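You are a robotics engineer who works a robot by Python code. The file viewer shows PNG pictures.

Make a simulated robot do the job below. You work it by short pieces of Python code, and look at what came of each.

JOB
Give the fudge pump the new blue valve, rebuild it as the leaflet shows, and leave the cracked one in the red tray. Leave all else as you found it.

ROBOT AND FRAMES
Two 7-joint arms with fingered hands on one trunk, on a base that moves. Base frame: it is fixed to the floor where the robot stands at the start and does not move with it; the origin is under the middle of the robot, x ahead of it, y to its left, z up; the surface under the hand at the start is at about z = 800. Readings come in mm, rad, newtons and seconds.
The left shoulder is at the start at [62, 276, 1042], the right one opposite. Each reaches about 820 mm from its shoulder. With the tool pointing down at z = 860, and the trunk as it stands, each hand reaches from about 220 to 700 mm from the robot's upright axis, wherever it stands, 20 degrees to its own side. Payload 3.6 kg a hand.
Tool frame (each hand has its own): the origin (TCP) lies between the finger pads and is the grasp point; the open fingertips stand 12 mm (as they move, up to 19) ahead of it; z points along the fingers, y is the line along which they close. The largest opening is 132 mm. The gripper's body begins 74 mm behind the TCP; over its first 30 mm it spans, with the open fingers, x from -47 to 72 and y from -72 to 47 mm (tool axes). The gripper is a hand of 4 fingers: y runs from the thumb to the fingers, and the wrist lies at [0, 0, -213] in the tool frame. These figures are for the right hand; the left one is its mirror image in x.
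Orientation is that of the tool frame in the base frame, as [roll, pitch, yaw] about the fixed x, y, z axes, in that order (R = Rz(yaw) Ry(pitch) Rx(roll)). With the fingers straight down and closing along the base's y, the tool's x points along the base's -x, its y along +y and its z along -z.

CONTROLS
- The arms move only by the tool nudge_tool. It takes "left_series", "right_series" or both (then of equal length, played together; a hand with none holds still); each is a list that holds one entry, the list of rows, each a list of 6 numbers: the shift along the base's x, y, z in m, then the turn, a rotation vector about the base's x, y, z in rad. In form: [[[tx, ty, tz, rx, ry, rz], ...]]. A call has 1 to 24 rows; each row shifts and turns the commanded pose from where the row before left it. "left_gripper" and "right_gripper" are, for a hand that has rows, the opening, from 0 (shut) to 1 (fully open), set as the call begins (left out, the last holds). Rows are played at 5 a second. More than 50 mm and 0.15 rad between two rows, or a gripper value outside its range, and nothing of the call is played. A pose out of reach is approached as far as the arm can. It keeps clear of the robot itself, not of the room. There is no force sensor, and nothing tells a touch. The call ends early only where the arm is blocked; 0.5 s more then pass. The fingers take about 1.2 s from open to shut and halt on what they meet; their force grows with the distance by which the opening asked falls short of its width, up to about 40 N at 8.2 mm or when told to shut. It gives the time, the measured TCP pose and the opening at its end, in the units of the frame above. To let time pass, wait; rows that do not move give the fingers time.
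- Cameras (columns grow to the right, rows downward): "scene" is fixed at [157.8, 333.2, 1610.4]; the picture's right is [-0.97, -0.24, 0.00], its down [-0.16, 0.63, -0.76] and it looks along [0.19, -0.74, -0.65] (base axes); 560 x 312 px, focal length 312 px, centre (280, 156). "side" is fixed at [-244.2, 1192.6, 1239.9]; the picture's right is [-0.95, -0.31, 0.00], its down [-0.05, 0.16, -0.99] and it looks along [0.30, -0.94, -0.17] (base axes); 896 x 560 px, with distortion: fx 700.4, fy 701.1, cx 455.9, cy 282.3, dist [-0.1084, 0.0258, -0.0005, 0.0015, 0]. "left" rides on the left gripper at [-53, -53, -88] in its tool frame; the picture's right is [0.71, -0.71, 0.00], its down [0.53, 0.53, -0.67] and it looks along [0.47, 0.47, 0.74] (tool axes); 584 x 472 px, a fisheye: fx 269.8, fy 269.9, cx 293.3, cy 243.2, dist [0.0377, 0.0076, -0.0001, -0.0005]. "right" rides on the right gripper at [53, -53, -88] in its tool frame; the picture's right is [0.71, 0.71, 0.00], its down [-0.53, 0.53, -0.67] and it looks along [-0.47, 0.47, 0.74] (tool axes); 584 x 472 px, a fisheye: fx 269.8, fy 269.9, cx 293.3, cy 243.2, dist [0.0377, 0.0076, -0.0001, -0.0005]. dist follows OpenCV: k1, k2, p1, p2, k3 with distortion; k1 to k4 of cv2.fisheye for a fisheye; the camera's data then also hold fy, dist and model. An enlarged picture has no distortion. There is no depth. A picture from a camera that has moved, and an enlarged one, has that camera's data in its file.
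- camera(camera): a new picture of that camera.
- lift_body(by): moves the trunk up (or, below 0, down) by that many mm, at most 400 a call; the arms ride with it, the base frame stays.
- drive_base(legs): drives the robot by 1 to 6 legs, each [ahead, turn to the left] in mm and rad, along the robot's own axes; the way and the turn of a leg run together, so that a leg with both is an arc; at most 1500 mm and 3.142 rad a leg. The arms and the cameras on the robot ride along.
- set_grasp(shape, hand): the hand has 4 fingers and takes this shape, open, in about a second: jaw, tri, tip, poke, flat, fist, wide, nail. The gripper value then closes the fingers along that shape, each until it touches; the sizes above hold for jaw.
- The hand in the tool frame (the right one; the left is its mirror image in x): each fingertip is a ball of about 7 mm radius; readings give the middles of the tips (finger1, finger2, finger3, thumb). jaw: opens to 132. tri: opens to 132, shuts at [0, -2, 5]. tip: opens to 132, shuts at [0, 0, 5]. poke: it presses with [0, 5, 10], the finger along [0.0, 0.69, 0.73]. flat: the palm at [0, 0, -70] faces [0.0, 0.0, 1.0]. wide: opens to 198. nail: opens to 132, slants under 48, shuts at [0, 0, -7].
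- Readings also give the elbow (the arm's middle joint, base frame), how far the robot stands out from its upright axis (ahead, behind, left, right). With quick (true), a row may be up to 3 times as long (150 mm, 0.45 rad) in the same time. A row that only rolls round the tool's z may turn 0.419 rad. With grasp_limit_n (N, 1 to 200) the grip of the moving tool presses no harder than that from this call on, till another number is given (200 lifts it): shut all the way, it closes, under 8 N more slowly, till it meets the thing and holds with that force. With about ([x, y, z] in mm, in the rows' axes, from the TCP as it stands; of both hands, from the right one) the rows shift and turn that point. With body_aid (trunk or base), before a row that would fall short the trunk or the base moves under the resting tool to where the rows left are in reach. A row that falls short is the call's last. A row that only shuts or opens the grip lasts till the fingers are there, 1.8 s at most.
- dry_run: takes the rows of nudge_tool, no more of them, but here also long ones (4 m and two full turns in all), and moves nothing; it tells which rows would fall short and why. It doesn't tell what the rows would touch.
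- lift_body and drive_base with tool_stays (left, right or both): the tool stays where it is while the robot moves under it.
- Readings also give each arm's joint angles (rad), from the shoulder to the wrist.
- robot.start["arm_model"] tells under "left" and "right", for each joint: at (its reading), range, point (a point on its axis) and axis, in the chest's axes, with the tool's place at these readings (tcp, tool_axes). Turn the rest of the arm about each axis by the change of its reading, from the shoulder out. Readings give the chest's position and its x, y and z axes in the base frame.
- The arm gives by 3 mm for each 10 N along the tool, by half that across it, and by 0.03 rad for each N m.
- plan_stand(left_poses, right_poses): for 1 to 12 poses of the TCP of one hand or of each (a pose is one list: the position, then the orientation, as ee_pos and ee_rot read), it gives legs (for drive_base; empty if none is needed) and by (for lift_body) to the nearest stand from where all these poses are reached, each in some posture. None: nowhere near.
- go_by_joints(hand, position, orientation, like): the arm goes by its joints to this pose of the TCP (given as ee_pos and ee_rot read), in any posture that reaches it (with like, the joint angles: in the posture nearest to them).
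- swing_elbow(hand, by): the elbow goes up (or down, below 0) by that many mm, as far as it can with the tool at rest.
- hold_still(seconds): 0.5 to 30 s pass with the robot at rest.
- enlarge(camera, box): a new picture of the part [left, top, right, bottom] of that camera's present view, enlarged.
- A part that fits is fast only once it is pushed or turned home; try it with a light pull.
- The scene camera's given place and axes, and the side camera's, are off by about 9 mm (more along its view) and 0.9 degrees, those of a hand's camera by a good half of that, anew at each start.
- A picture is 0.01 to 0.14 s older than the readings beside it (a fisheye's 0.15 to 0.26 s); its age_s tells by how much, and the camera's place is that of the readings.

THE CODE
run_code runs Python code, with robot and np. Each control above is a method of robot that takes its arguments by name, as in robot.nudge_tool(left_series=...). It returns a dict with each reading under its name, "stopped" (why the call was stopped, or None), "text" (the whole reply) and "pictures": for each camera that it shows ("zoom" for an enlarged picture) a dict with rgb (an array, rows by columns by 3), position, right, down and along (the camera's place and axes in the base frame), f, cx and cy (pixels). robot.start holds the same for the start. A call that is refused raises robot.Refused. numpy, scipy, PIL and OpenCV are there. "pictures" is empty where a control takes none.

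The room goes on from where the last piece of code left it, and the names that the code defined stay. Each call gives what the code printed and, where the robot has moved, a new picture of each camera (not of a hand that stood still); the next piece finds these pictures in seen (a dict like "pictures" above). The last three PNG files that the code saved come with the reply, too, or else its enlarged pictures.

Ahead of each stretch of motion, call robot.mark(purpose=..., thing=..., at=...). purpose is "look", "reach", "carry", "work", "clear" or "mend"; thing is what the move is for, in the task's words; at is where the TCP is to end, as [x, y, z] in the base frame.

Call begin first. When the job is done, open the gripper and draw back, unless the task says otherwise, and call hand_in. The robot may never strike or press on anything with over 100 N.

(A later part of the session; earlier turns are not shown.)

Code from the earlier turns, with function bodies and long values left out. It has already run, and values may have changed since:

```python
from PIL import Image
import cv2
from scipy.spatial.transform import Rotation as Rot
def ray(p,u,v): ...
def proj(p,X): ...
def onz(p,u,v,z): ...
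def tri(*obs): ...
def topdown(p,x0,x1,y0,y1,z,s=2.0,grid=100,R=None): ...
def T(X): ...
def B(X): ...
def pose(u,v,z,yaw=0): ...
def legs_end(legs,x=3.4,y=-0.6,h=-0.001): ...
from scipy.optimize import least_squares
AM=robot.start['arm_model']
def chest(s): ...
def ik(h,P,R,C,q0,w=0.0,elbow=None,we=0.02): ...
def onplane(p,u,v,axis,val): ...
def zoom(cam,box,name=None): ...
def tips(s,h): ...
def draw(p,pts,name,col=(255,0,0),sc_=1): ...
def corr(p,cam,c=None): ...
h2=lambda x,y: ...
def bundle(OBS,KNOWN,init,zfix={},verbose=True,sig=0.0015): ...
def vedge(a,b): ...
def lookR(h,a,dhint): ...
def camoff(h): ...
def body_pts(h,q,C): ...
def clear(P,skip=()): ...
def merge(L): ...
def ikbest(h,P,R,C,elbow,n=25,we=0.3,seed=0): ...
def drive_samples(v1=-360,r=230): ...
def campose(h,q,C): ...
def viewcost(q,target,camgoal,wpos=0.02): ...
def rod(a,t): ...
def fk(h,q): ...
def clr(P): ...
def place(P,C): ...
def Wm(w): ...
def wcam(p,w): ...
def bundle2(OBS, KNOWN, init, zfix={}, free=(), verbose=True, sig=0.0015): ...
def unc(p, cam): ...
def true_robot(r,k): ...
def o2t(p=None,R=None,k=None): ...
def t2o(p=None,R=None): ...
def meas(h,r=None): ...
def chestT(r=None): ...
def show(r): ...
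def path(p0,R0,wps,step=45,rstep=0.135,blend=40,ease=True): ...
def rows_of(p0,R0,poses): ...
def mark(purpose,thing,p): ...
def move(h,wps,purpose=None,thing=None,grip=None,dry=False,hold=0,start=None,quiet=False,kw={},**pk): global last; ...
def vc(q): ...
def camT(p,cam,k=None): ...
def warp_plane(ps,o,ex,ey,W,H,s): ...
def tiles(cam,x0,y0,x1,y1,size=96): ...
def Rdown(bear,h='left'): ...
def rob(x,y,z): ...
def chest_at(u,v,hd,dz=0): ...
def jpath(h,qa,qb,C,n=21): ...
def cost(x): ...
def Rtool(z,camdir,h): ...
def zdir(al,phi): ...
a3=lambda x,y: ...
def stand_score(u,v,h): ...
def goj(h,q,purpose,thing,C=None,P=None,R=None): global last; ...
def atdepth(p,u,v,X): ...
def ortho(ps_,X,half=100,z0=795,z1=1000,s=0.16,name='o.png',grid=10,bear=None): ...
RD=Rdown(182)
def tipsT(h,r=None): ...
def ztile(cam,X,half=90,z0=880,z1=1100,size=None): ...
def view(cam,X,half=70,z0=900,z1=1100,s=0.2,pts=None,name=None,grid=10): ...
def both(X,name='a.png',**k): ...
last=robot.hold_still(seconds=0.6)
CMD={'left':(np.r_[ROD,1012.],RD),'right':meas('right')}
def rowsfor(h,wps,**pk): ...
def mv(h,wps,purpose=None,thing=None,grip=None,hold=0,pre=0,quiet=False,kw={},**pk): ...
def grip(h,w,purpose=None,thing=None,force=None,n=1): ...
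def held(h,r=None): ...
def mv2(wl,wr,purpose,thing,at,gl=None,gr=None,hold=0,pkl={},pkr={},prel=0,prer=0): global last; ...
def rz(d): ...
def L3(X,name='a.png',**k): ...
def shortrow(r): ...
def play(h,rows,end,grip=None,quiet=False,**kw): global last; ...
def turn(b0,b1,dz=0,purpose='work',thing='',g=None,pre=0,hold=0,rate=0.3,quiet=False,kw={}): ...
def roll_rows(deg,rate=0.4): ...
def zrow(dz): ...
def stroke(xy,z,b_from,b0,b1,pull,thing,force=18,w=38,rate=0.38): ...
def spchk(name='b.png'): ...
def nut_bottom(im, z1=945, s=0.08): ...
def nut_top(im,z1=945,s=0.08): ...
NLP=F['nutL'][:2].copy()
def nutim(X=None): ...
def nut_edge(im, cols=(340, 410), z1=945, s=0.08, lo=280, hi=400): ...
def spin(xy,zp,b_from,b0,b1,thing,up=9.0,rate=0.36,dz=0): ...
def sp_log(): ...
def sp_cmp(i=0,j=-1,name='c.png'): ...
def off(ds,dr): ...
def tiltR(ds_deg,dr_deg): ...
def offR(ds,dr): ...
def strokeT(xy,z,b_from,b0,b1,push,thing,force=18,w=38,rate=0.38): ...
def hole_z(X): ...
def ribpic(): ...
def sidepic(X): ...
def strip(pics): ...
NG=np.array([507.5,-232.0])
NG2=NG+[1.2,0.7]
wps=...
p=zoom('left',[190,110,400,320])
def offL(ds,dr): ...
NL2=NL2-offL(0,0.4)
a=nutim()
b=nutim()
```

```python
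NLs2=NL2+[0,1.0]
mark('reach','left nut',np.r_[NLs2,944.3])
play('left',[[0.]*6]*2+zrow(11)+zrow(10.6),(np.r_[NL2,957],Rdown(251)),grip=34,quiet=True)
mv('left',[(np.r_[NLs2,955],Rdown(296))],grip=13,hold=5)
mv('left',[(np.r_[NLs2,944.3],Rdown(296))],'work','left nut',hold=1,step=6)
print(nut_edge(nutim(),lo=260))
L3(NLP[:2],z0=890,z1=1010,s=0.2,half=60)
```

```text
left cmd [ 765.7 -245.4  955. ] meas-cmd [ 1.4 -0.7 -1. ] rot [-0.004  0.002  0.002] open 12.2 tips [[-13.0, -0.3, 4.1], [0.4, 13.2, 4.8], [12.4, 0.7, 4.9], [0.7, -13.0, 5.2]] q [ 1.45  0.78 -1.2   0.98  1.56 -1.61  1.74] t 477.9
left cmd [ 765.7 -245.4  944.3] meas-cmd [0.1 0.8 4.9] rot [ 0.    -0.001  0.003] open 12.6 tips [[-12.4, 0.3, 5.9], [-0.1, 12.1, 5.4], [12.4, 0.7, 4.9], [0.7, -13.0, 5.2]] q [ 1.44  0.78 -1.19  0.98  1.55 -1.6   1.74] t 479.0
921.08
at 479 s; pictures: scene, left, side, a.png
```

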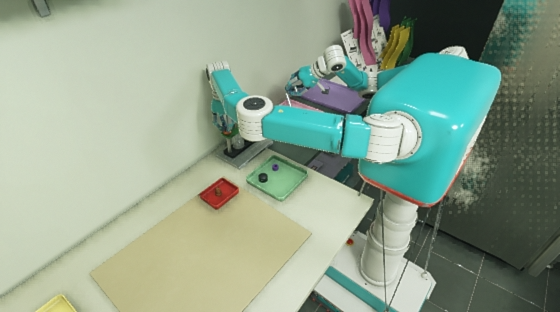

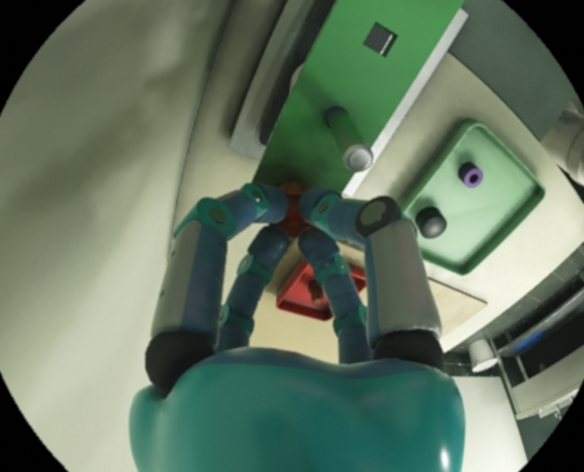

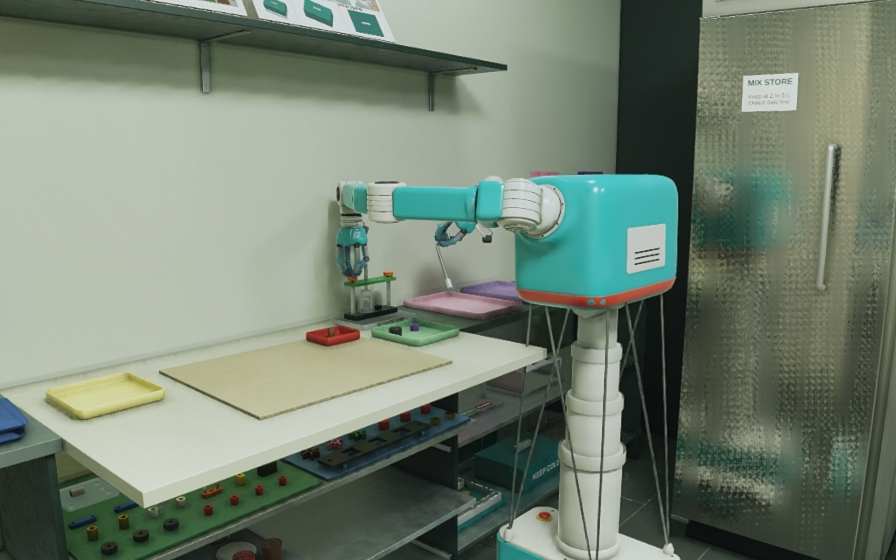

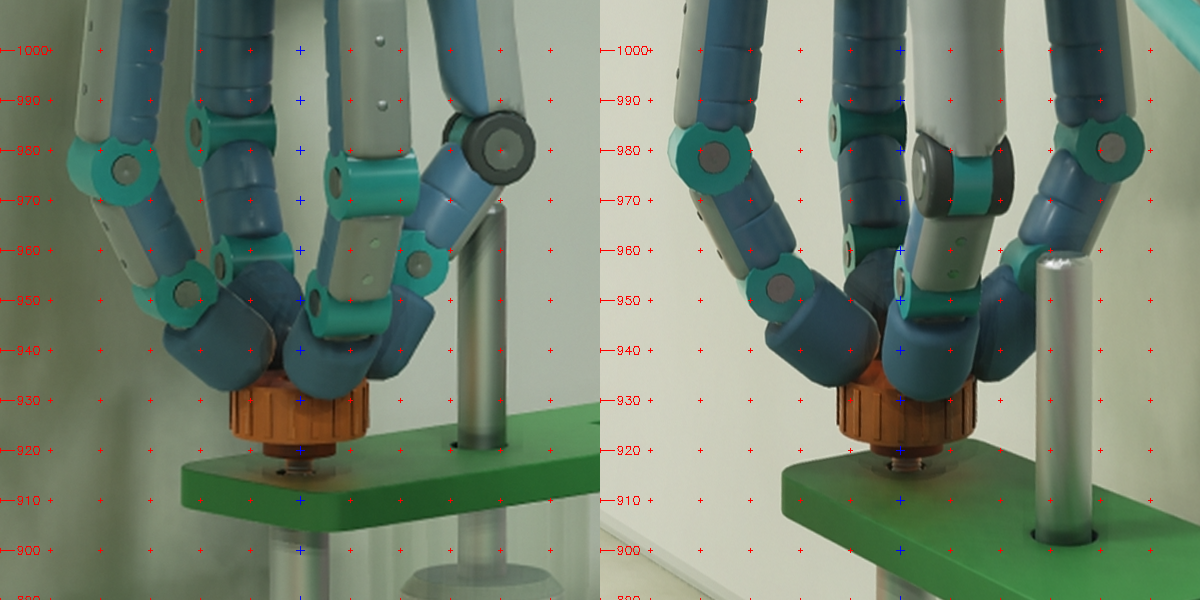

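```python
turn(296,66,thing='left nut',rate=0.36)
print(nut_edge(nutim(),lo=260))
for zp in (943.4,942.7):
    spin(NLs2,zp,66,296,66,'left nut'); print(nut_edge(nutim(),lo=260))
L3(NLP[:2],z0=890,z1=1010,s=0.2,half=60)
```

```text
left cmd [ 765.7 -245.4  944.3] meas-cmd [ 1.8 -0.4  4.5] rot [-0.004 -0.002  0.003] open 12.4 tips [[-10.8, 0.5, 4.0], [0.0, 13.2, 5.7], [12.4, 0.7, 4.9], [0.7, -13.0, 5.2]] q [ 1.46  0.78 -1.23  0.99  1.58 -1.58 -2.27] t 482.2
920.59
meas-cmd [ 1.3 -0.4  3.8] open 12.7 t 489.0
919.87
meas-cmd [0.6 0.2 3.9] open 12.9 t 495.8
919.33
at 496 s; pictures: scene, left, side, a.png
```

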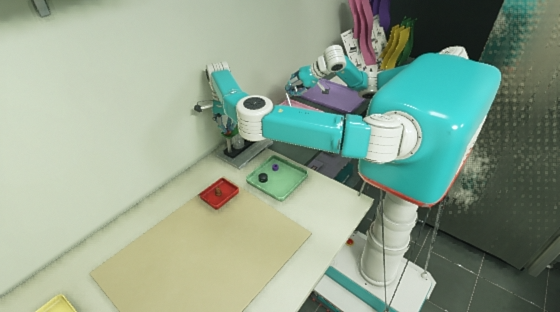

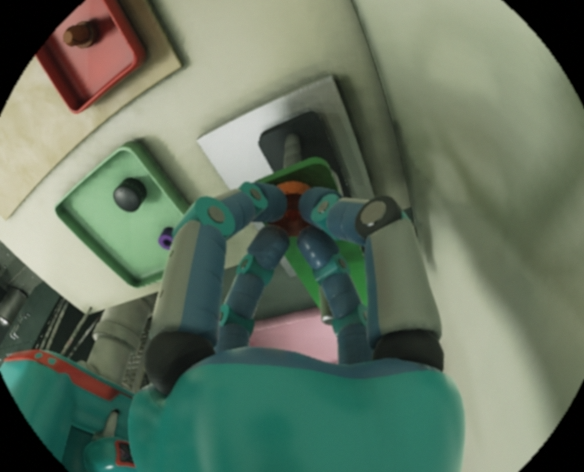

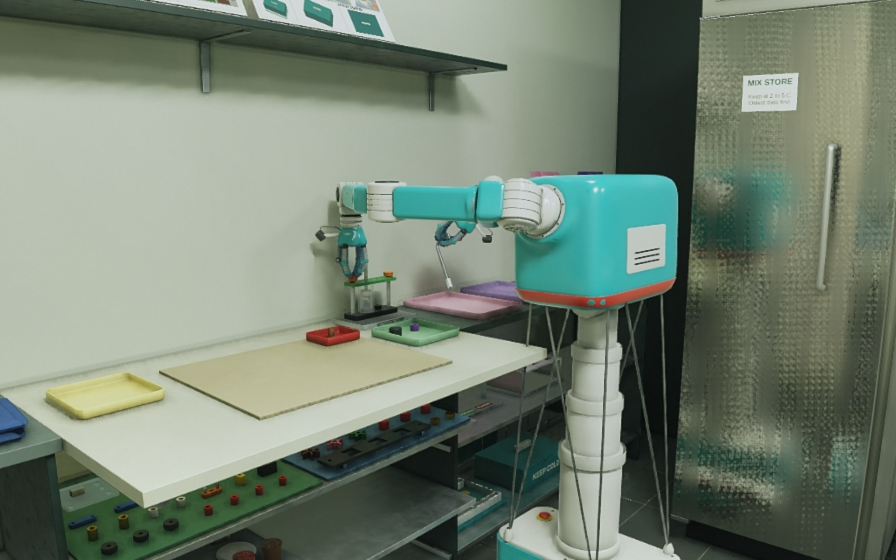

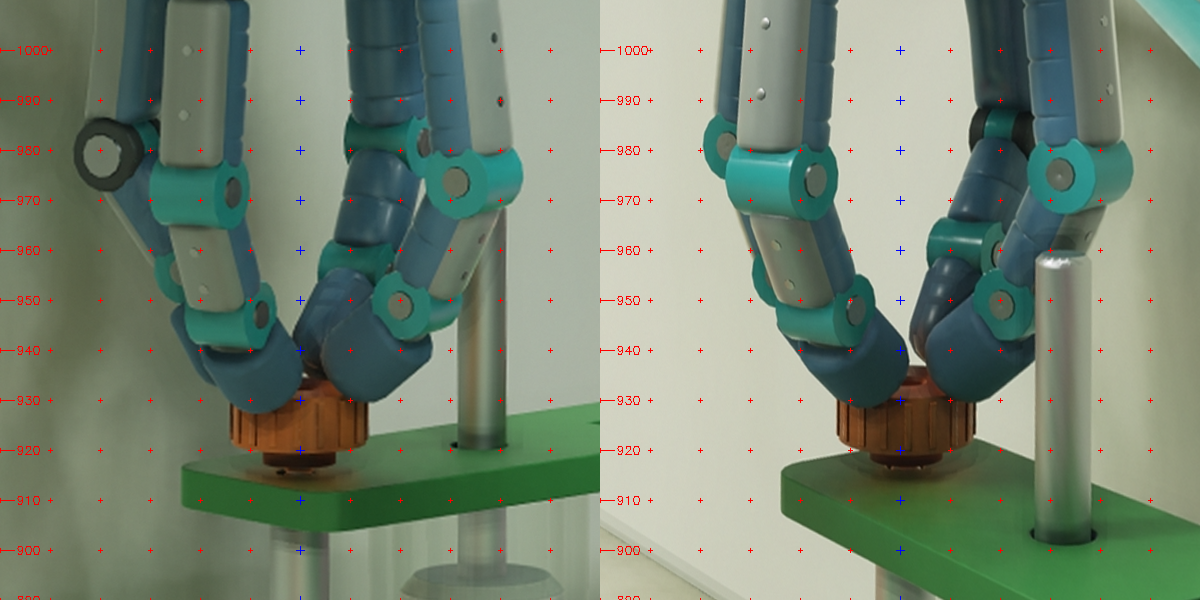

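```python
def spin2(xy,zp,b_from,b0,b1,thing,up=9.0,rate=0.36):
    p,R=CMD['left']; mark('reach',thing,np.r_[xy,zp])
    rows,_=rowsfor('left',[(np.r_[xy,zp+up],R)])
    play('left',rows+([[0.]*6] if len(rows)<2 else [])+roll_rows(b0-b_from)+zrow(-up*0.6)+zrow(-up*0.4),(np.r_[xy,zp],Rdown(b0)),quiet=True)
    end=(np.r_[xy,zp],Rdown(b1)); mark('work',thing,end[0])
    play('left',roll_rows(b1-b0,rate),end,quiet=True)
    print('meas-cmd',(meas('left')[0]-end[0]).round(1),'open',last['left_opening'],'t',last['time'])
NLs2=NLs2+[-0.6,0.9]
for zp in (941.9,941.2,940.5):
    spin2(NLs2,zp,66,296,66,'left nut'); print(nut_edge(nutim(),lo=260))
L3(NLP[:2],z0=890,z1=1010,s=0.2,half=60)
```

```text
meas-cmd [-0.  -2.7  4.8] open 13.1 t 502.6
918.6
meas-cmd [ 0.8 -1.4  4.9] open 13.5 t 509.5
918.04
meas-cmd [ 1.2 -1.2  5.3] open 12.8 t 516.3
917.39
at 516 s; pictures: scene, side, a.png
```

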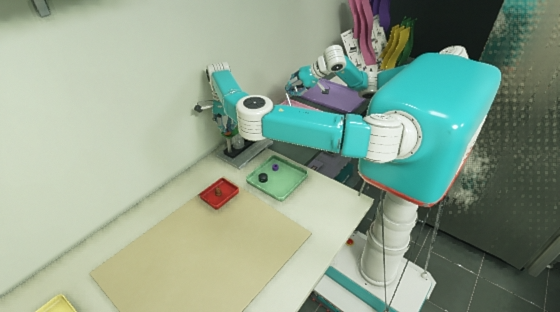

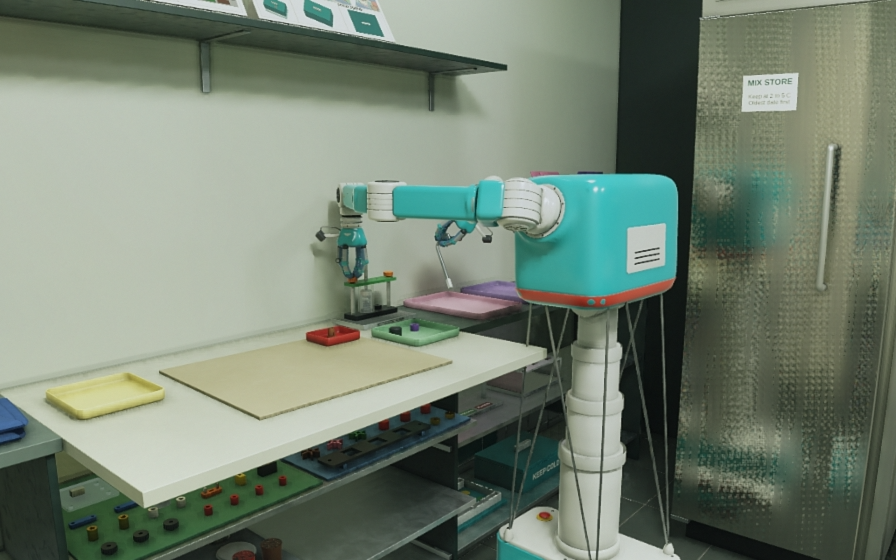

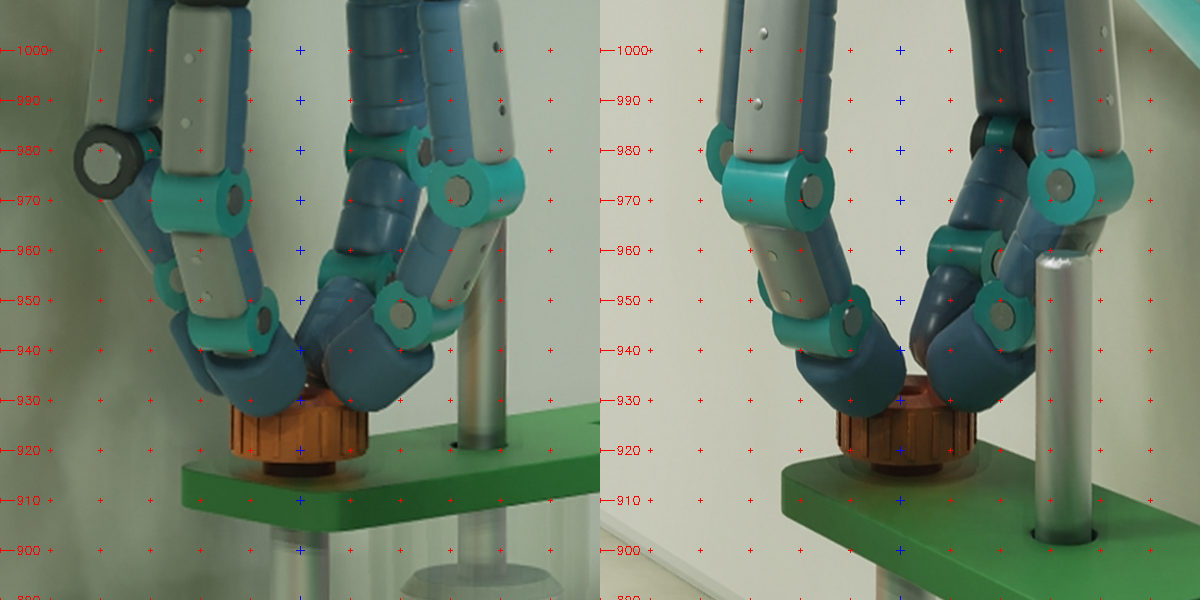

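```python
NLg=NL2+[-0.6,0.9]
mark('reach','left nut',np.r_[NLg,935.6])
play('left',zrow(7),(np.r_[NLs2,947.5],Rdown(66)),quiet=True)
mv('left',[(np.r_[NLg,947.5],Rdown(90)),(np.r_[NLg,935.6],Rdown(114))],grip=36,hold=1)
grip('left',0,'reach','left nut',force=19,n=2)
pics=[(ribpic(),sidepic(NLP))]
turn(114,71,thing='left nut',rate=0.2,hold=1)
pics.append((ribpic(),sidepic(NLP)))
strip(pics)
L3(NLP[:2],z0=890,z1=1010,s=0.2,half=60,name='b.png')
```

```text
left cmd [ 765.1 -245.5  935.6] meas-cmd [ 1.7 -2.  -0.7] rot [-0.003 -0.004 -0.003] open 35.1 tips [[-25.4, -0.1, 4.6], [0.6, 23.5, 5.9], [25.6, 0.5, 5.2], [-0.3, -24.3, 4.1]] q [ 1.44  0.78 -1.24  1.    1.58 -1.56 -1.43] t 519.3
left cmd [ 765.1 -245.5  935.6] meas-cmd [ 1.7 -0.4 -0.6] rot [-0.003 -0.004 -0.005] open 20.9 tips [[-16.6, -0.5, 3.7], [-0.2, 16.2, 5.2], [15.4, -0.3, 4.9], [0.2, -16.3, 5.4]] q [ 1.44  0.78 -1.24  1.    1.58 -1.56 -1.43] t 521.8
left cmd [ 765.1 -245.5  935.6] meas-cmd [ 1.3 -0.3 -0.7] rot [-0.002  0.005 -0.003] open 20.8 tips [[-16.6, -0.5, 3.7], [-0.2, 16.2, 5.2], [15.4, -0.3, 4.9], [0.2, -16.3, 5.4]] q [ 1.44  0.78 -1.25  0.99  1.58 -1.56 -2.19] t 523.5
at 523 s; pictures: scene, left, side, a.png, b.png
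```

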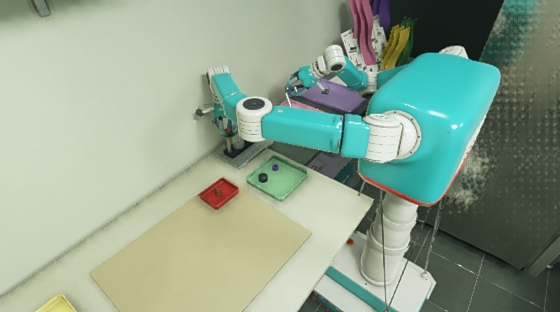

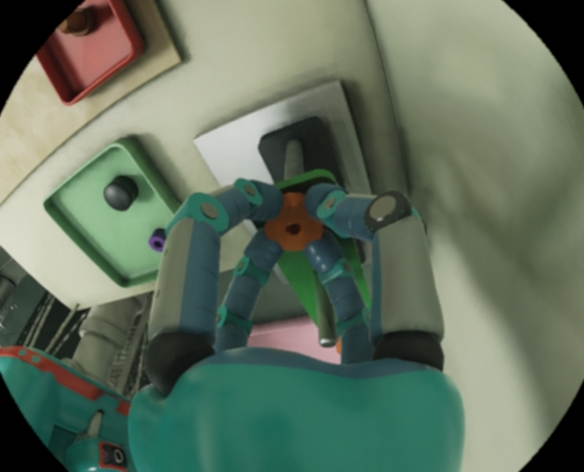

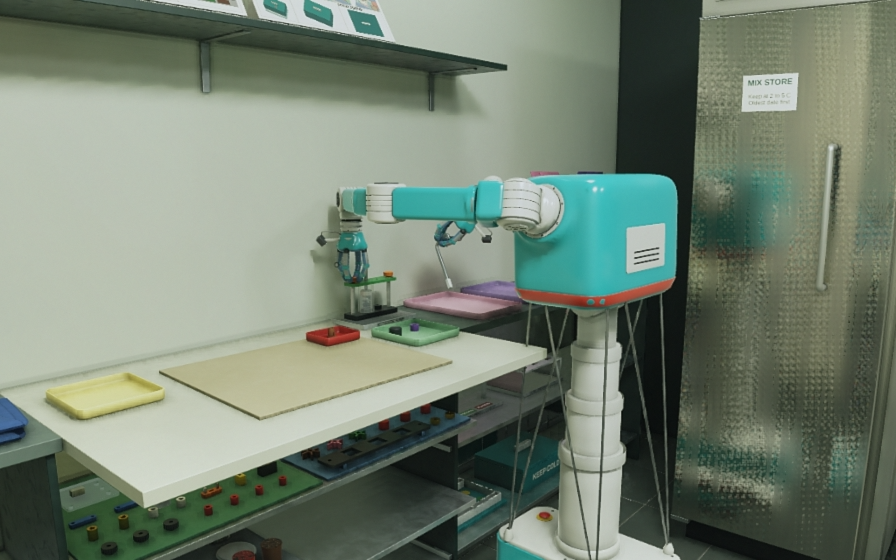

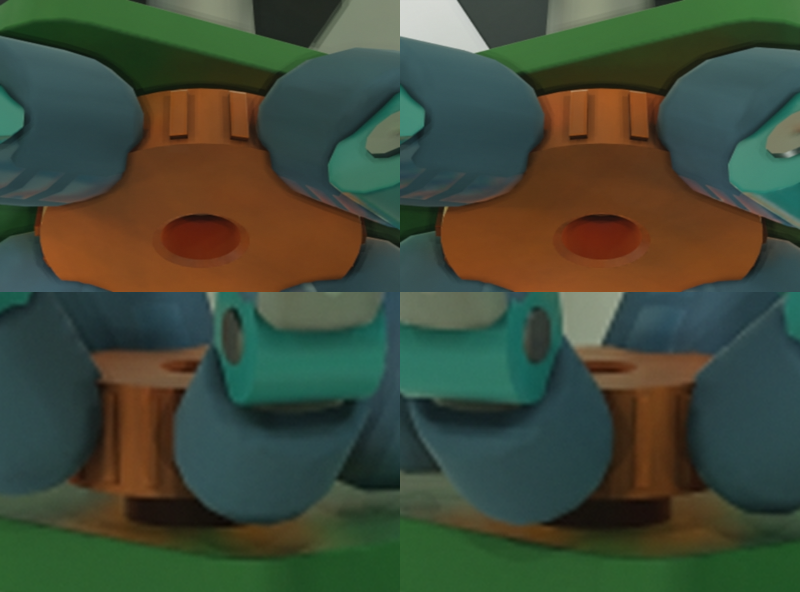

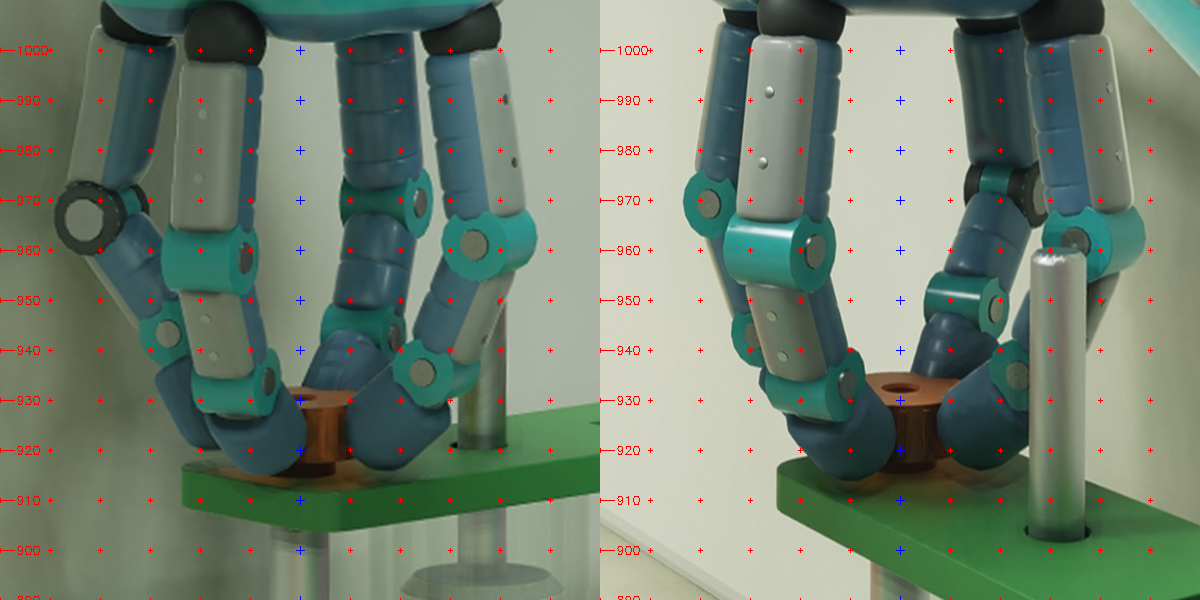

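```python
def tighten():
    end=(np.r_[NLg,935.6],Rdown(114)); mark('reach','left nut',end[0])
    play('left',[[0.]*6]*2+roll_rows(43,0.3),end,grip=35,quiet=True)
    play('left',[[0.]*6]*2,end,grip=0,quiet=True,grasp_limit_n=19)
    pics=[(ribpic(),sidepic(NLP))]
    turn(114,71,thing='left nut',rate=0.2,hold=1)
    pics.append((ribpic(),sidepic(NLP))); strip(pics)
tighten()
```

```text
left cmd [ 765.1 -245.5  935.6] meas-cmd [ 0.9 -0.2 -0.6] rot [0.    0.004 0.003] open 20.0 tips [[-15.6, -0.5, 4.2], [0.7, 15.6, 4.8], [15.6, 0.0, 4.6], [-0.1, -16.4, 5.0]] q [ 1.43  0.77 -1.23  0.99  1.56 -1.57 -2.18] t 529.7
at 530 s; pictures: scene, side, a.png
```

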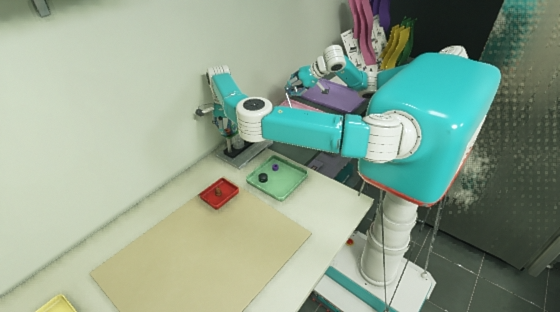

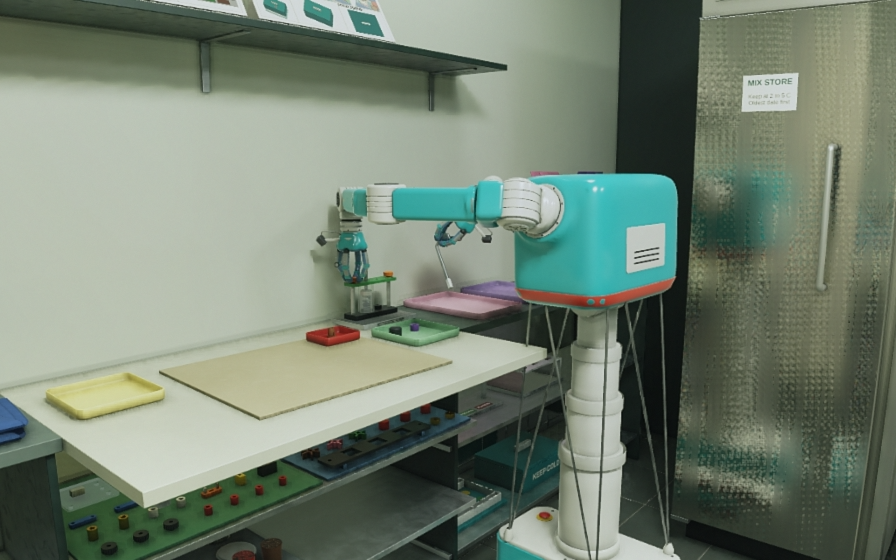

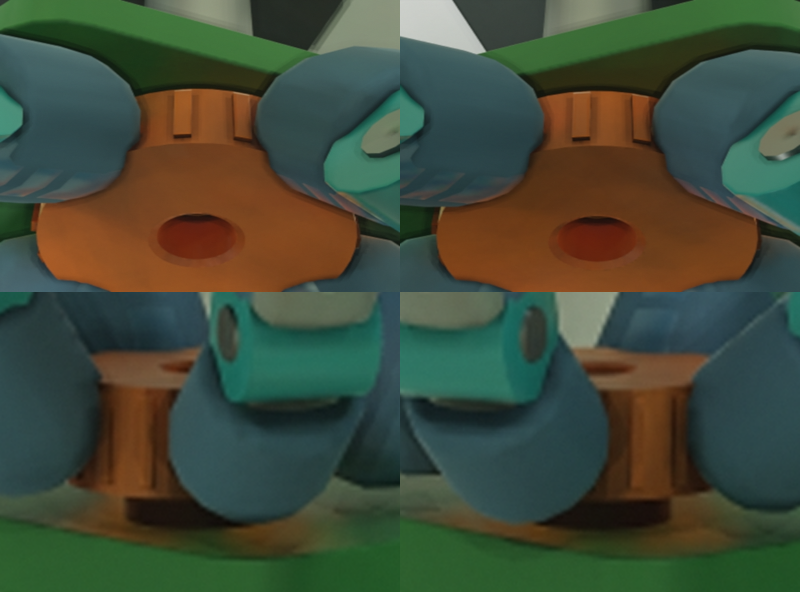

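```python
tighten()
```

```text
left cmd [ 765.1 -245.5  935.6] meas-cmd [ 0.6  0.1 -1.9] rot [-0.     0.001  0.003] open 18.8 tips [[-16.2, 0.2, 5.2], [0.8, 16.7, 5.9], [17.1, -0.3, 4.5], [0.4, -15.2, 4.6]] q [ 1.43  0.78 -1.23  0.99  1.56 -1.56 -2.18] t 535.2
at 535 s; pictures: scene, side, a.png
```

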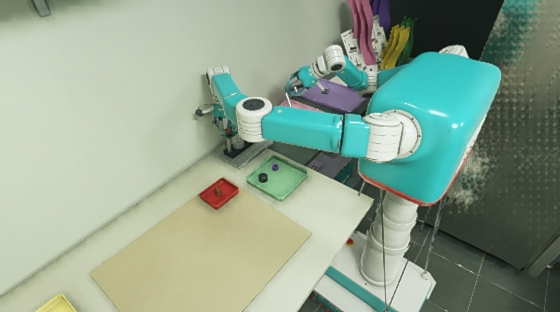

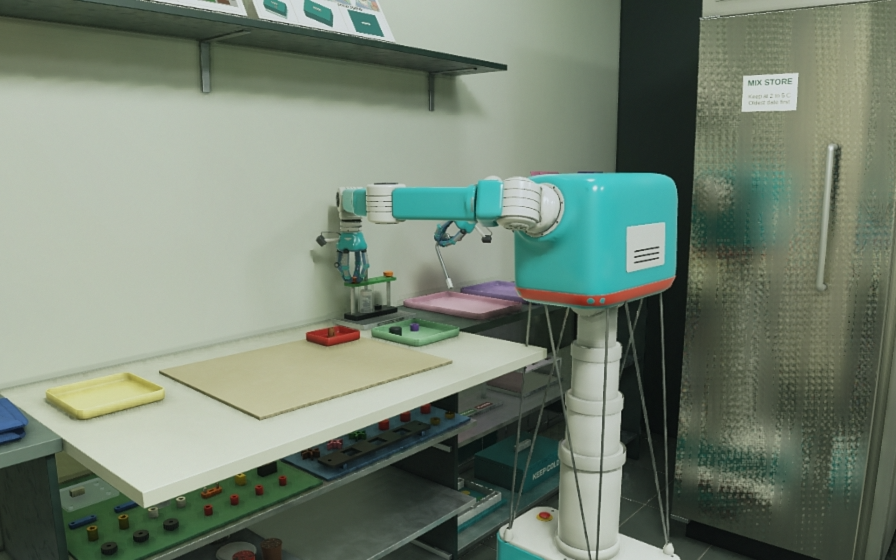

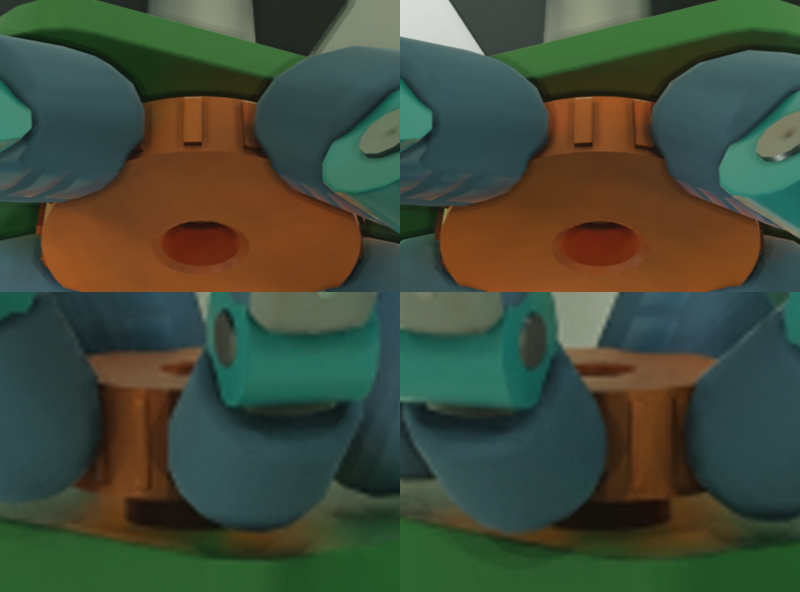

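```python
ps=zoom('side',[410,215,500,300]); pc=zoom('scene',[272,70,332,135]); pr=zoom('right',[150,0,560,330])
Image.fromarray(ps['rgb']).save('a.png'); Image.fromarray(pc['rgb']).save('b.png'); Image.fromarray(pr['rgb']).save('c.png')
qs_=camT(ps,'side'); qc_=camT(pc,'scene'); qr_=camT(pr,'right')
print(qs_['position'],qc_['position'],qr_['position']); show(last)
```

```text
[-708.294  980.604 1233.358] [   6.892  363.599 1602.448] [ 574.149 -552.983 1023.842]
left TCP [ 765.7 -245.4  933.7] z [-0.001 -0.    -1.   ] open 18.8 q [1.428, 0.775, -1.23, 0.991, 1.564, -1.557, -2.182] elbow [ 497. -128. 1152.]
right TCP [ 675.8 -509.9 1024.3] z [ 0.707  0.233 -0.667] open 14.7 q [1.037, 0.134, -0.658, 1.857, -2.864, 1.763, 3.004] elbow [ 473. -787.  992.]
robot (array([ 161.78 , -531.616]), np.float64(-0.3282213810163226)) chest z 1141.2 t 535.2 stopped None
at 535 s; pictures: a.png, b.png, c.png
```

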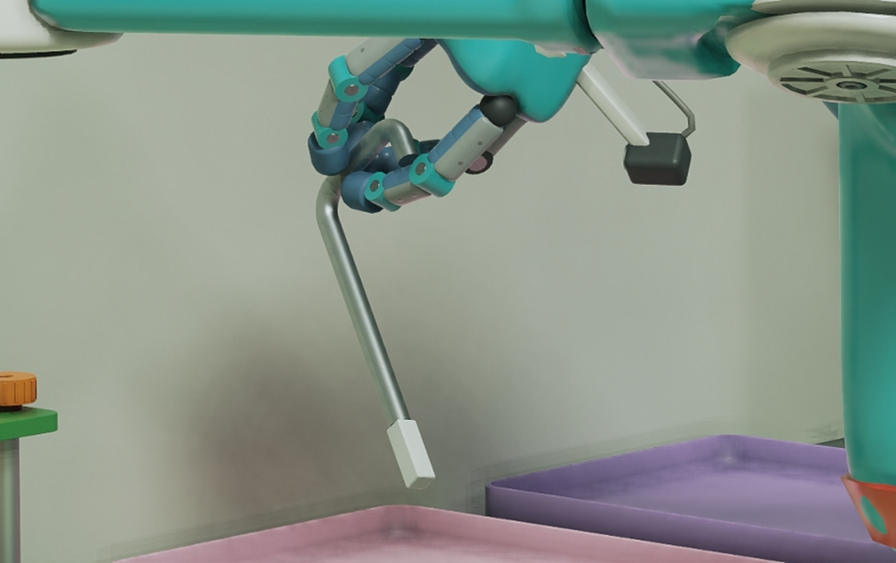

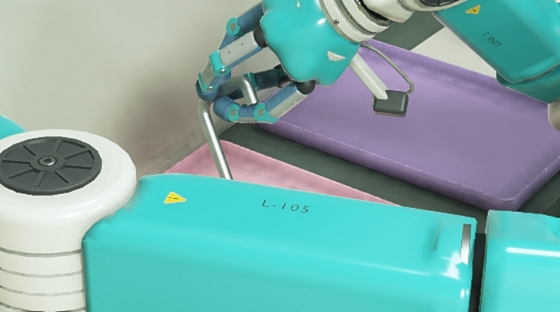

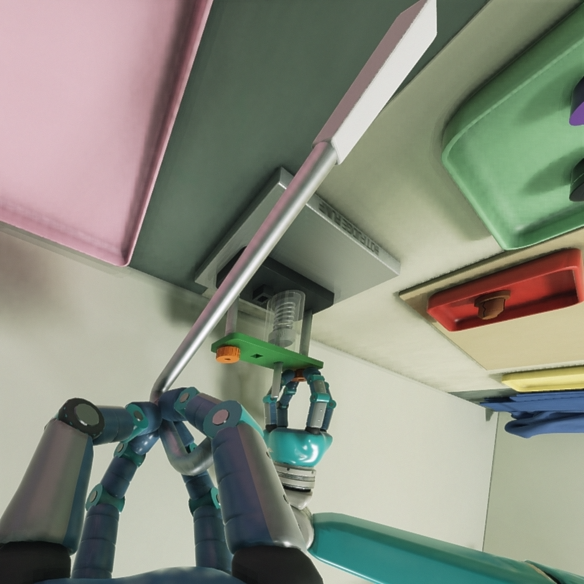

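```python
print(tri((qs_,402,424),(qr_,326,153)), tri((qs_,420,482),(qr_,427,12)), tri((qs_,326,205),(qr_,158,392),(qc_,203,108)), tri((qs_,392,130),(qr_,185,465),(qc_,247,80)))
def spline(Lf=135,span=60,r=12,Ln=23):
    a=np.linspace(0,np.pi/2,8)
    pts=[np.array([[0,0,-Lf],[0,0,-r]]),np.c_[r-r*np.cos(a),0*a,-r+r*np.sin(a)],np.c_[span-r+r*np.sin(a),0*a,-r+r*np.cos(a)],np.array([[span,0,-Ln]])]
    P=np.vstack(pts); out=[]
    for i in range(len(P)-1):
        n=max(1,int(np.linalg.norm(P[i+1]-P[i])/0.5)); out.append(P[i]+(P[i+1]-P[i])*np.linspace(0,1,n,endpoint=False)[:,None])
    return np.vstack(out)
def raydist(q,uv,P):
    o,d=ray(q,*uv); D=P-o; return np.linalg.norm(D-np.outer(D@d,d),axis=1)
def spfit(obs,pts,x0,Lf=135,fitL=True):
    def f(x):
        R=Rot.from_rotvec(x[3:6]).as_matrix(); L=x[6] if fitL else Lf; P=spline(L)@R.T+x[:3]; e=[]
        for q,uv in obs: e.append(raydist(q,uv,P).min())
        for q,uv,h in pts:
            X=x[:3]+R@[0,0,-L+h]; o,d=ray(q,*uv); e+=list(np.cross(X-o,d))
        return np.array(e)
    s=least_squares(f,x0,diff_step=1e-3,x_scale=[1,1,1,.01,.01,.01,1]); return s.x,s.fun
obs=[(qs_,u) for u in [(398,415),(365,315),(335,230),(327,200),(365,150),(385,131),(405,143)]]+[(qr_,u) for u in [(315,168),(245,270),(180,362),(158,394),(170,440),(185,463),(205,457)]]+[(qc_,u) for u in [(226,172),(212,135),(204,110),(247,80),(252,97)]]
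pts=[(qs_,(402,424),30),(qr_,(326,153),30),(qs_,(420,482),0)]
K0=np.array([695,-505,1015.]); zs=K0-np.array([625,-455,905.]); zs/=np.linalg.norm(zs); xs=np.array([645,-490,1045.])-K0; xs-=zs*(xs@zs); xs/=np.linalg.norm(xs)
x,e=spfit(obs,pts,np.r_[K0,Rot.from_matrix(np.c_[xs,np.cross(zs,xs),zs]).as_rotvec(),135]); print(x.round(2),e.round(1))
RS=Rot.from_rotvec(x[3:6]).as_matrix(); KS=x[:3]; LF=x[6]
pR,RR=meas('right'); KT=RR.T@(KS-pR); RST=RR.T@RS
print('corner in tool',KT.round(1),'axes in tool (x to nozzle, z up)\n',RST.round(3),'\nin table\n',RS.round(3))
ims=[]
for q,pp in ((qs_,ps),(qr_,pr)):
    im=pp['rgb'].copy(); uv=proj(q,spline(LF)[::4]@RS.T+KS)
    for a,b in uv: cv2.circle(im,(int(round(a)),int(round(b))),1,(255,0,0),-1)
    ims.append(cv2.resize(im,(int(im.shape[1]*584/im.shape[0]),584)))
Image.fromarray(np.hstack(ims)).save('a.png')
```

```text
(array([ 622.173, -474.908,  915.096]), array([0.01, 0.01])) (array([ 602.893, -466.595,  892.623]), array([0.97, 0.97])) (array([ 692.167, -503.72 , 1001.761]), array([1.676, 0.499, 1.695])) (array([ 650.536, -504.297, 1039.166]), array([3.857, 0.946, 3.469]))
[ 696.63 -505.55 1007.2     1.01   -0.35    2.84  152.23] [ 0.5  0.4  1.2  1.8  0.3  0.3  2.6  0.3  0.3  0.3  0.3  0.3  0.9  0.1  2.4  1.2  1.5  2.4  0.7  0.1  0.1  0.  -0.1  0.  -0.  -0.  -0.2  0.6]
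corner in tool [-2.5 -1.  27.2] axes in tool (x to nozzle, z up)
 [[ 0.17  -0.17  -0.971]
 [ 0.198 -0.959  0.202]
 [-0.965 -0.227 -0.129]] 
in table
 [[-0.773 -0.174  0.61 ]
 [ 0.02  -0.968 -0.251]
 [ 0.634 -0.182  0.752]]
at 535 s; pictures: a.png
```

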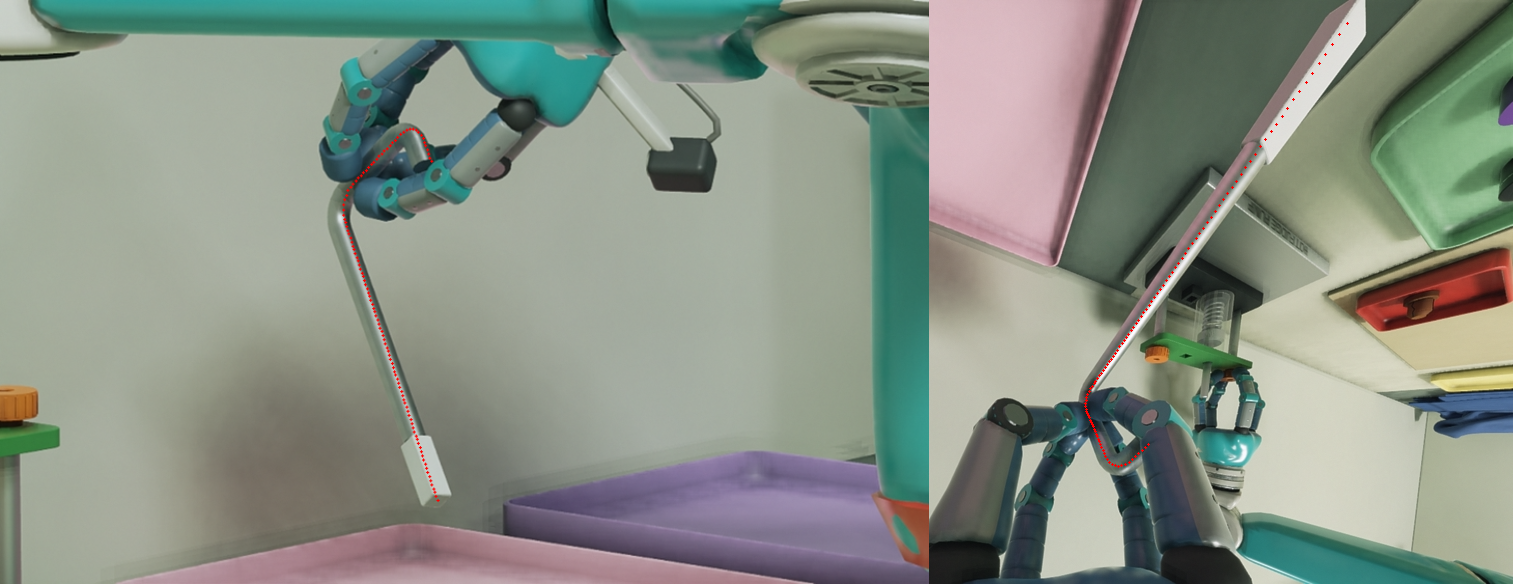

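```python
Rdes=rz(182)
def tool_for(K,Rs=Rdes,KT_=None,RST_=None):
    KT_=KT if KT_ is None else KT_; RST_=RST if RST_ is None else RST_
    Rt=Rs@RST_.T; return np.array(K)-Rt@KT_,Rt
HOLE=np.array([770.9,-335.5])
for z in (1085,963): 
    p_,R_=tool_for(np.r_[HOLE,z]); print(p_.round(1))
print(R_.round(3)); print('turn from now',np.degrees(Rot.from_matrix(R_@RR.T).as_rotvec()).round(1))
print(np.array(AM['right']['range']))
C_=chestT(); q=np.array(last['right_joint angles'])
wps=[tool_for([745,-420,1095]),tool_for(np.r_[HOLE,1095]),tool_for(np.r_[HOLE,963])]
poses=path(*meas('right'),wps)
for pp,R2 in poses:
    q,e,pts=ik('right',pp,R2,C_,q,w=0.5); print(pp.round(),round(e,1),q.round(2),'elbow',pts[3].round(),'foot',(pp+R2@(KT+RST@[0,0,-LF])).round())
_=move('right',wps,dry=True,start=meas('right'))
```

```text
[ 744.2 -341.2 1086.3]
[ 744.2 -341.2  964.3]
[[-0.175 -0.231  0.957]
 [ 0.164  0.952  0.26 ]
 [-0.971  0.202 -0.129]]
turn from now [-12.9 -39.2   8. ]
[[-1.152  2.967]
 [-0.401  2.566]
 [-2.566  2.566]
 [ 0.035  2.513]
 [-2.862  2.862]
 [-2.007  2.007]
 [-3.002  3.002]]
[ 680. -502. 1031.] 13.3 [ 1.08  0.16 -0.68  1.83 -2.84  1.72  2.98] elbow [ 481. -790. 1005.] foot [ 616. -463.  894.]
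[ 687. -488. 1043.] 23.9 [ 1.15  0.19 -0.75  1.81 -2.84  1.65  2.98] elbow [ 491. -793. 1026.] foot [ 639. -456.  899.]
[ 694. -473. 1056.] 34.9 [ 1.23  0.23 -0.82  1.77 -2.84  1.58  2.98] elbow [ 501. -795. 1050.] foot [ 663. -448.  905.]
[ 702. -459. 1068.] 45.9 [ 1.31  0.25 -0.9   1.73 -2.84  1.51  2.98] elbow [ 509. -794. 1074.] foot [ 687. -440.  914.]
[ 709. -444. 1080.] 57.5 [ 1.39  0.27 -0.97  1.69 -2.84  1.44  2.98] elbow [ 514. -790. 1100.] foot [ 712. -431.  925.]
[ 716. -429. 1092.] 69.6 [ 1.48  0.27 -1.04  1.63 -2.84  1.37  2.98] elbow [ 518. -783. 1126.] foot [ 738. -422.  938.]
[ 727. -397. 1096.] 73.3 [ 1.56  0.19 -1.08  1.47 -2.84  1.3   2.98] elbow [ 515. -750. 1141.] foot [ 754. -391.  943.]
[ 739. -357. 1096.] 72.1 [ 1.63  0.05 -1.1   1.22 -2.84  1.21  2.98] elbow [ 502. -702. 1151.] foot [ 766. -351.  943.]
[ 744. -341. 1071.] 79.2 [ 1.64 -0.04 -1.13  1.06 -2.84  1.13  2.98] elbow [ 492. -678. 1145.] foot [ 771. -335.  917.]
[ 744. -341. 1029.] 92.5 [ 1.6  -0.07 -1.17  0.99 -2.84  1.07  2.98] elbow [ 488. -673. 1129.] foot [ 771. -335.  876.]
[ 744. -341.  987.] 104.8 [ 1.57 -0.14 -1.21  0.85 -2.84  0.98  2.98] elbow [ 478. -657. 1115.] foot [ 771. -335.  834.]
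[ 744. -341.  964.] 108.2 [ 1.62 -0.38 -1.22  0.34 -2.84  0.73  2.98] elbow [ 432. -595. 1110.] foot [ 771. -336.  811.]
12 rows
right hand would fall short: row 1, 2, 3, 4, 5, 6, 8, 9, 10, 11, 12 (row 1: joint 5, 7 at its end (1 is at the shoulder); short by 6.0 mm and 0.035 rad; the last pose is in reach with the trunk moved by -50.0 mm; with body_aid the robot looks for a place from which the rows are in reach)
right fingertips at the last pose, as now bent (base frame): [[541.0, -609.0, 952.0], [544.0, -600.0, 965.0], [538.0, -612.0, 968.0], [537.0, -616.0, 962.0]]
at 535 s; pictures: scene, side
```

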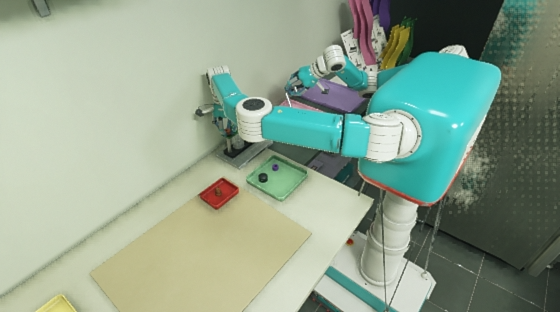

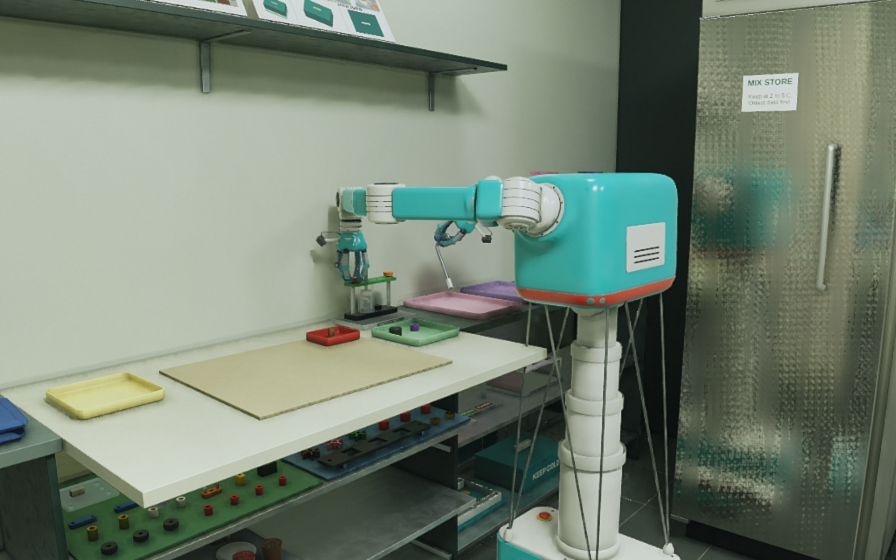

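```python
for z in (1085,963):
    p_,R_=tool_for(np.r_[HOLE,z]); print('z',z)
    seen_=[]
    for el in ([420,-650,800],[480,-720,900],[500,-760,1000],[510,-760,1100],[480,-720,1250],[400,-650,1380]):
        for q,e,pts in ikbest('right',p_,R_,C_,np.array(el,float),n=14,we=1.0)[:4]:
            if not any(np.abs(q-s).max()<0.1 for s in seen_):
                seen_.append(q); print(q.round(2),'elbow',pts[3].round(),'clr',np.round(clr(body_pts('right',q,C_))))
```

```text
z 1085
[ 1.11 -0.38 -0.58  1.16  2.53  1.05  2.7 ] elbow [ 420. -637. 1006.] clr [191. 374. 178. 140.  70. 362. 334. 316.  13. 388. 544.]
[ 1.11 -0.38 -0.58  1.16 -0.61 -1.05 -0.44] elbow [ 421. -637. 1006.] clr [191. 374. 178. 140.  70. 362. 334. 316.  13. 388. 544.]
[ 1.84 -0.01 -1.61  1.18 -2.84  1.19 -2.65] elbow [ 487. -669. 1194.] clr [196. 378. 178. 190.  70. 337. 259. 226.  13. 338. 542.]
[ 1.17 -0.31 -0.68  1.16  2.62  1.1   2.79] elbow [ 437. -649. 1017.] clr [191. 375. 178. 144.  70. 351. 334. 316.  13. 373. 541.]
[ 1.17 -0.31 -0.68  1.16 -0.52 -1.1  -0.35] elbow [ 437. -649. 1017.] clr [191. 375. 178. 144.  70. 351. 334. 316.  13. 373. 541.]
[ 1.32 -0.17 -0.92  1.17 -0.3  -1.19 -0.14] elbow [ 468. -670. 1054.] clr [192. 376. 178. 170.  70. 325. 334. 308.  13. 344. 532.]
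[ 1.31 -0.19 -0.9   1.17  2.81  1.18  2.98] elbow [ 465. -668. 1049.] clr [192. 376. 178. 167.  70. 327. 334. 309.  13. 347. 533.]
[ 1.53 -0.06 -1.2   1.18 -0.05 -1.23  0.12] elbow [ 489. -681. 1109.] clr [194. 378. 178. 190.  70. 312. 334. 283.  13. 326. 528.]
[ 1.95 -0.02 -1.74  1.18 -2.74  1.15 -2.54] elbow [ 478. -659. 1218.] clr [196. 378. 178. 190.  70. 352. 240. 216.  13. 349. 547.]
[ 1.95 -0.02 -1.74  1.18  0.41 -1.15  0.6 ] elbow [ 478. -659. 1218.] clr [196. 378. 178. 190.  70. 352. 240. 216.  13. 349. 547.]
[ 2.32 -0.18 -2.24  1.17 -2.34  0.9  -2.12] elbow [ 414. -598. 1279.] clr [197. 375. 178. 190.  70. 402. 219. 241.  13. 410. 556.]
[ 2.32 -0.18 -2.24  1.17  0.8  -0.9   1.02] elbow [ 414. -598. 1278.] clr [197. 375. 178. 190.  70. 402. 219. 241.  13. 410. 556.]
z 963
[ 0.93 -0.38 -0.71  0.98  2.3   0.87  2.98] elbow [ 396. -647.  965.] clr [190. 372.  56.  69.  70. 367. 455. 411. -27. 394. 544.]
[ 0.93 -0.38 -0.72  0.97 -0.84 -0.87 -0.15] elbow [ 397. -646.  967.] clr [190. 372.  56.  68.  70. 367. 456. 412. -28. 394. 544.]
[ 1.77 -0.2  -1.97  0.99 -2.84  1.11 -2.33] elbow [ 466. -632. 1143.] clr [195. 378.  56.  68.  70. 357. 314. 276. -28. 373. 548.]
[ 1.06 -0.28 -0.94  0.98 -0.64 -0.99  0.01] elbow [ 426. -662.  987.] clr [191. 374.  56.  68.  70. 347. 449. 403. -28. 369. 539.]
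[ 1.25 -0.18 -1.23  0.99 -0.38 -1.09  0.22] elbow [ 456. -671. 1027.] clr [192. 376.  56.  68.  70. 329. 420. 375. -28. 348. 532.]
[ 1.47 -0.15 -1.55  0.99 -0.09 -1.15  0.47] elbow [ 473. -665. 1078.] clr [193. 377.  56.  68.  70. 328. 374. 322. -28. 347. 535.]
[ 1.81 -0.22 -2.03  0.98  0.36 -1.1   0.86] elbow [ 462. -625. 1152.] clr [195. 378.  56.  68.  70. 363. 308. 273. -28. 378. 549.]
[ 2.05 -0.38 -2.42  0.97 -2.43  0.95 -1.99] elbow [ 422. -580. 1182.] clr [196. 377.  56.  68.  70. 395. 296. 282. -28. 411. 552.]
[ 2.05 -0.38 -2.42  0.97  0.72 -0.95  1.15] elbow [ 422. -580. 1182.] clr [196. 377.  56.  68.  70. 395. 296. 282. -28. 411. 552.]
at 535 s; pictures: none, as the robot has not moved
```

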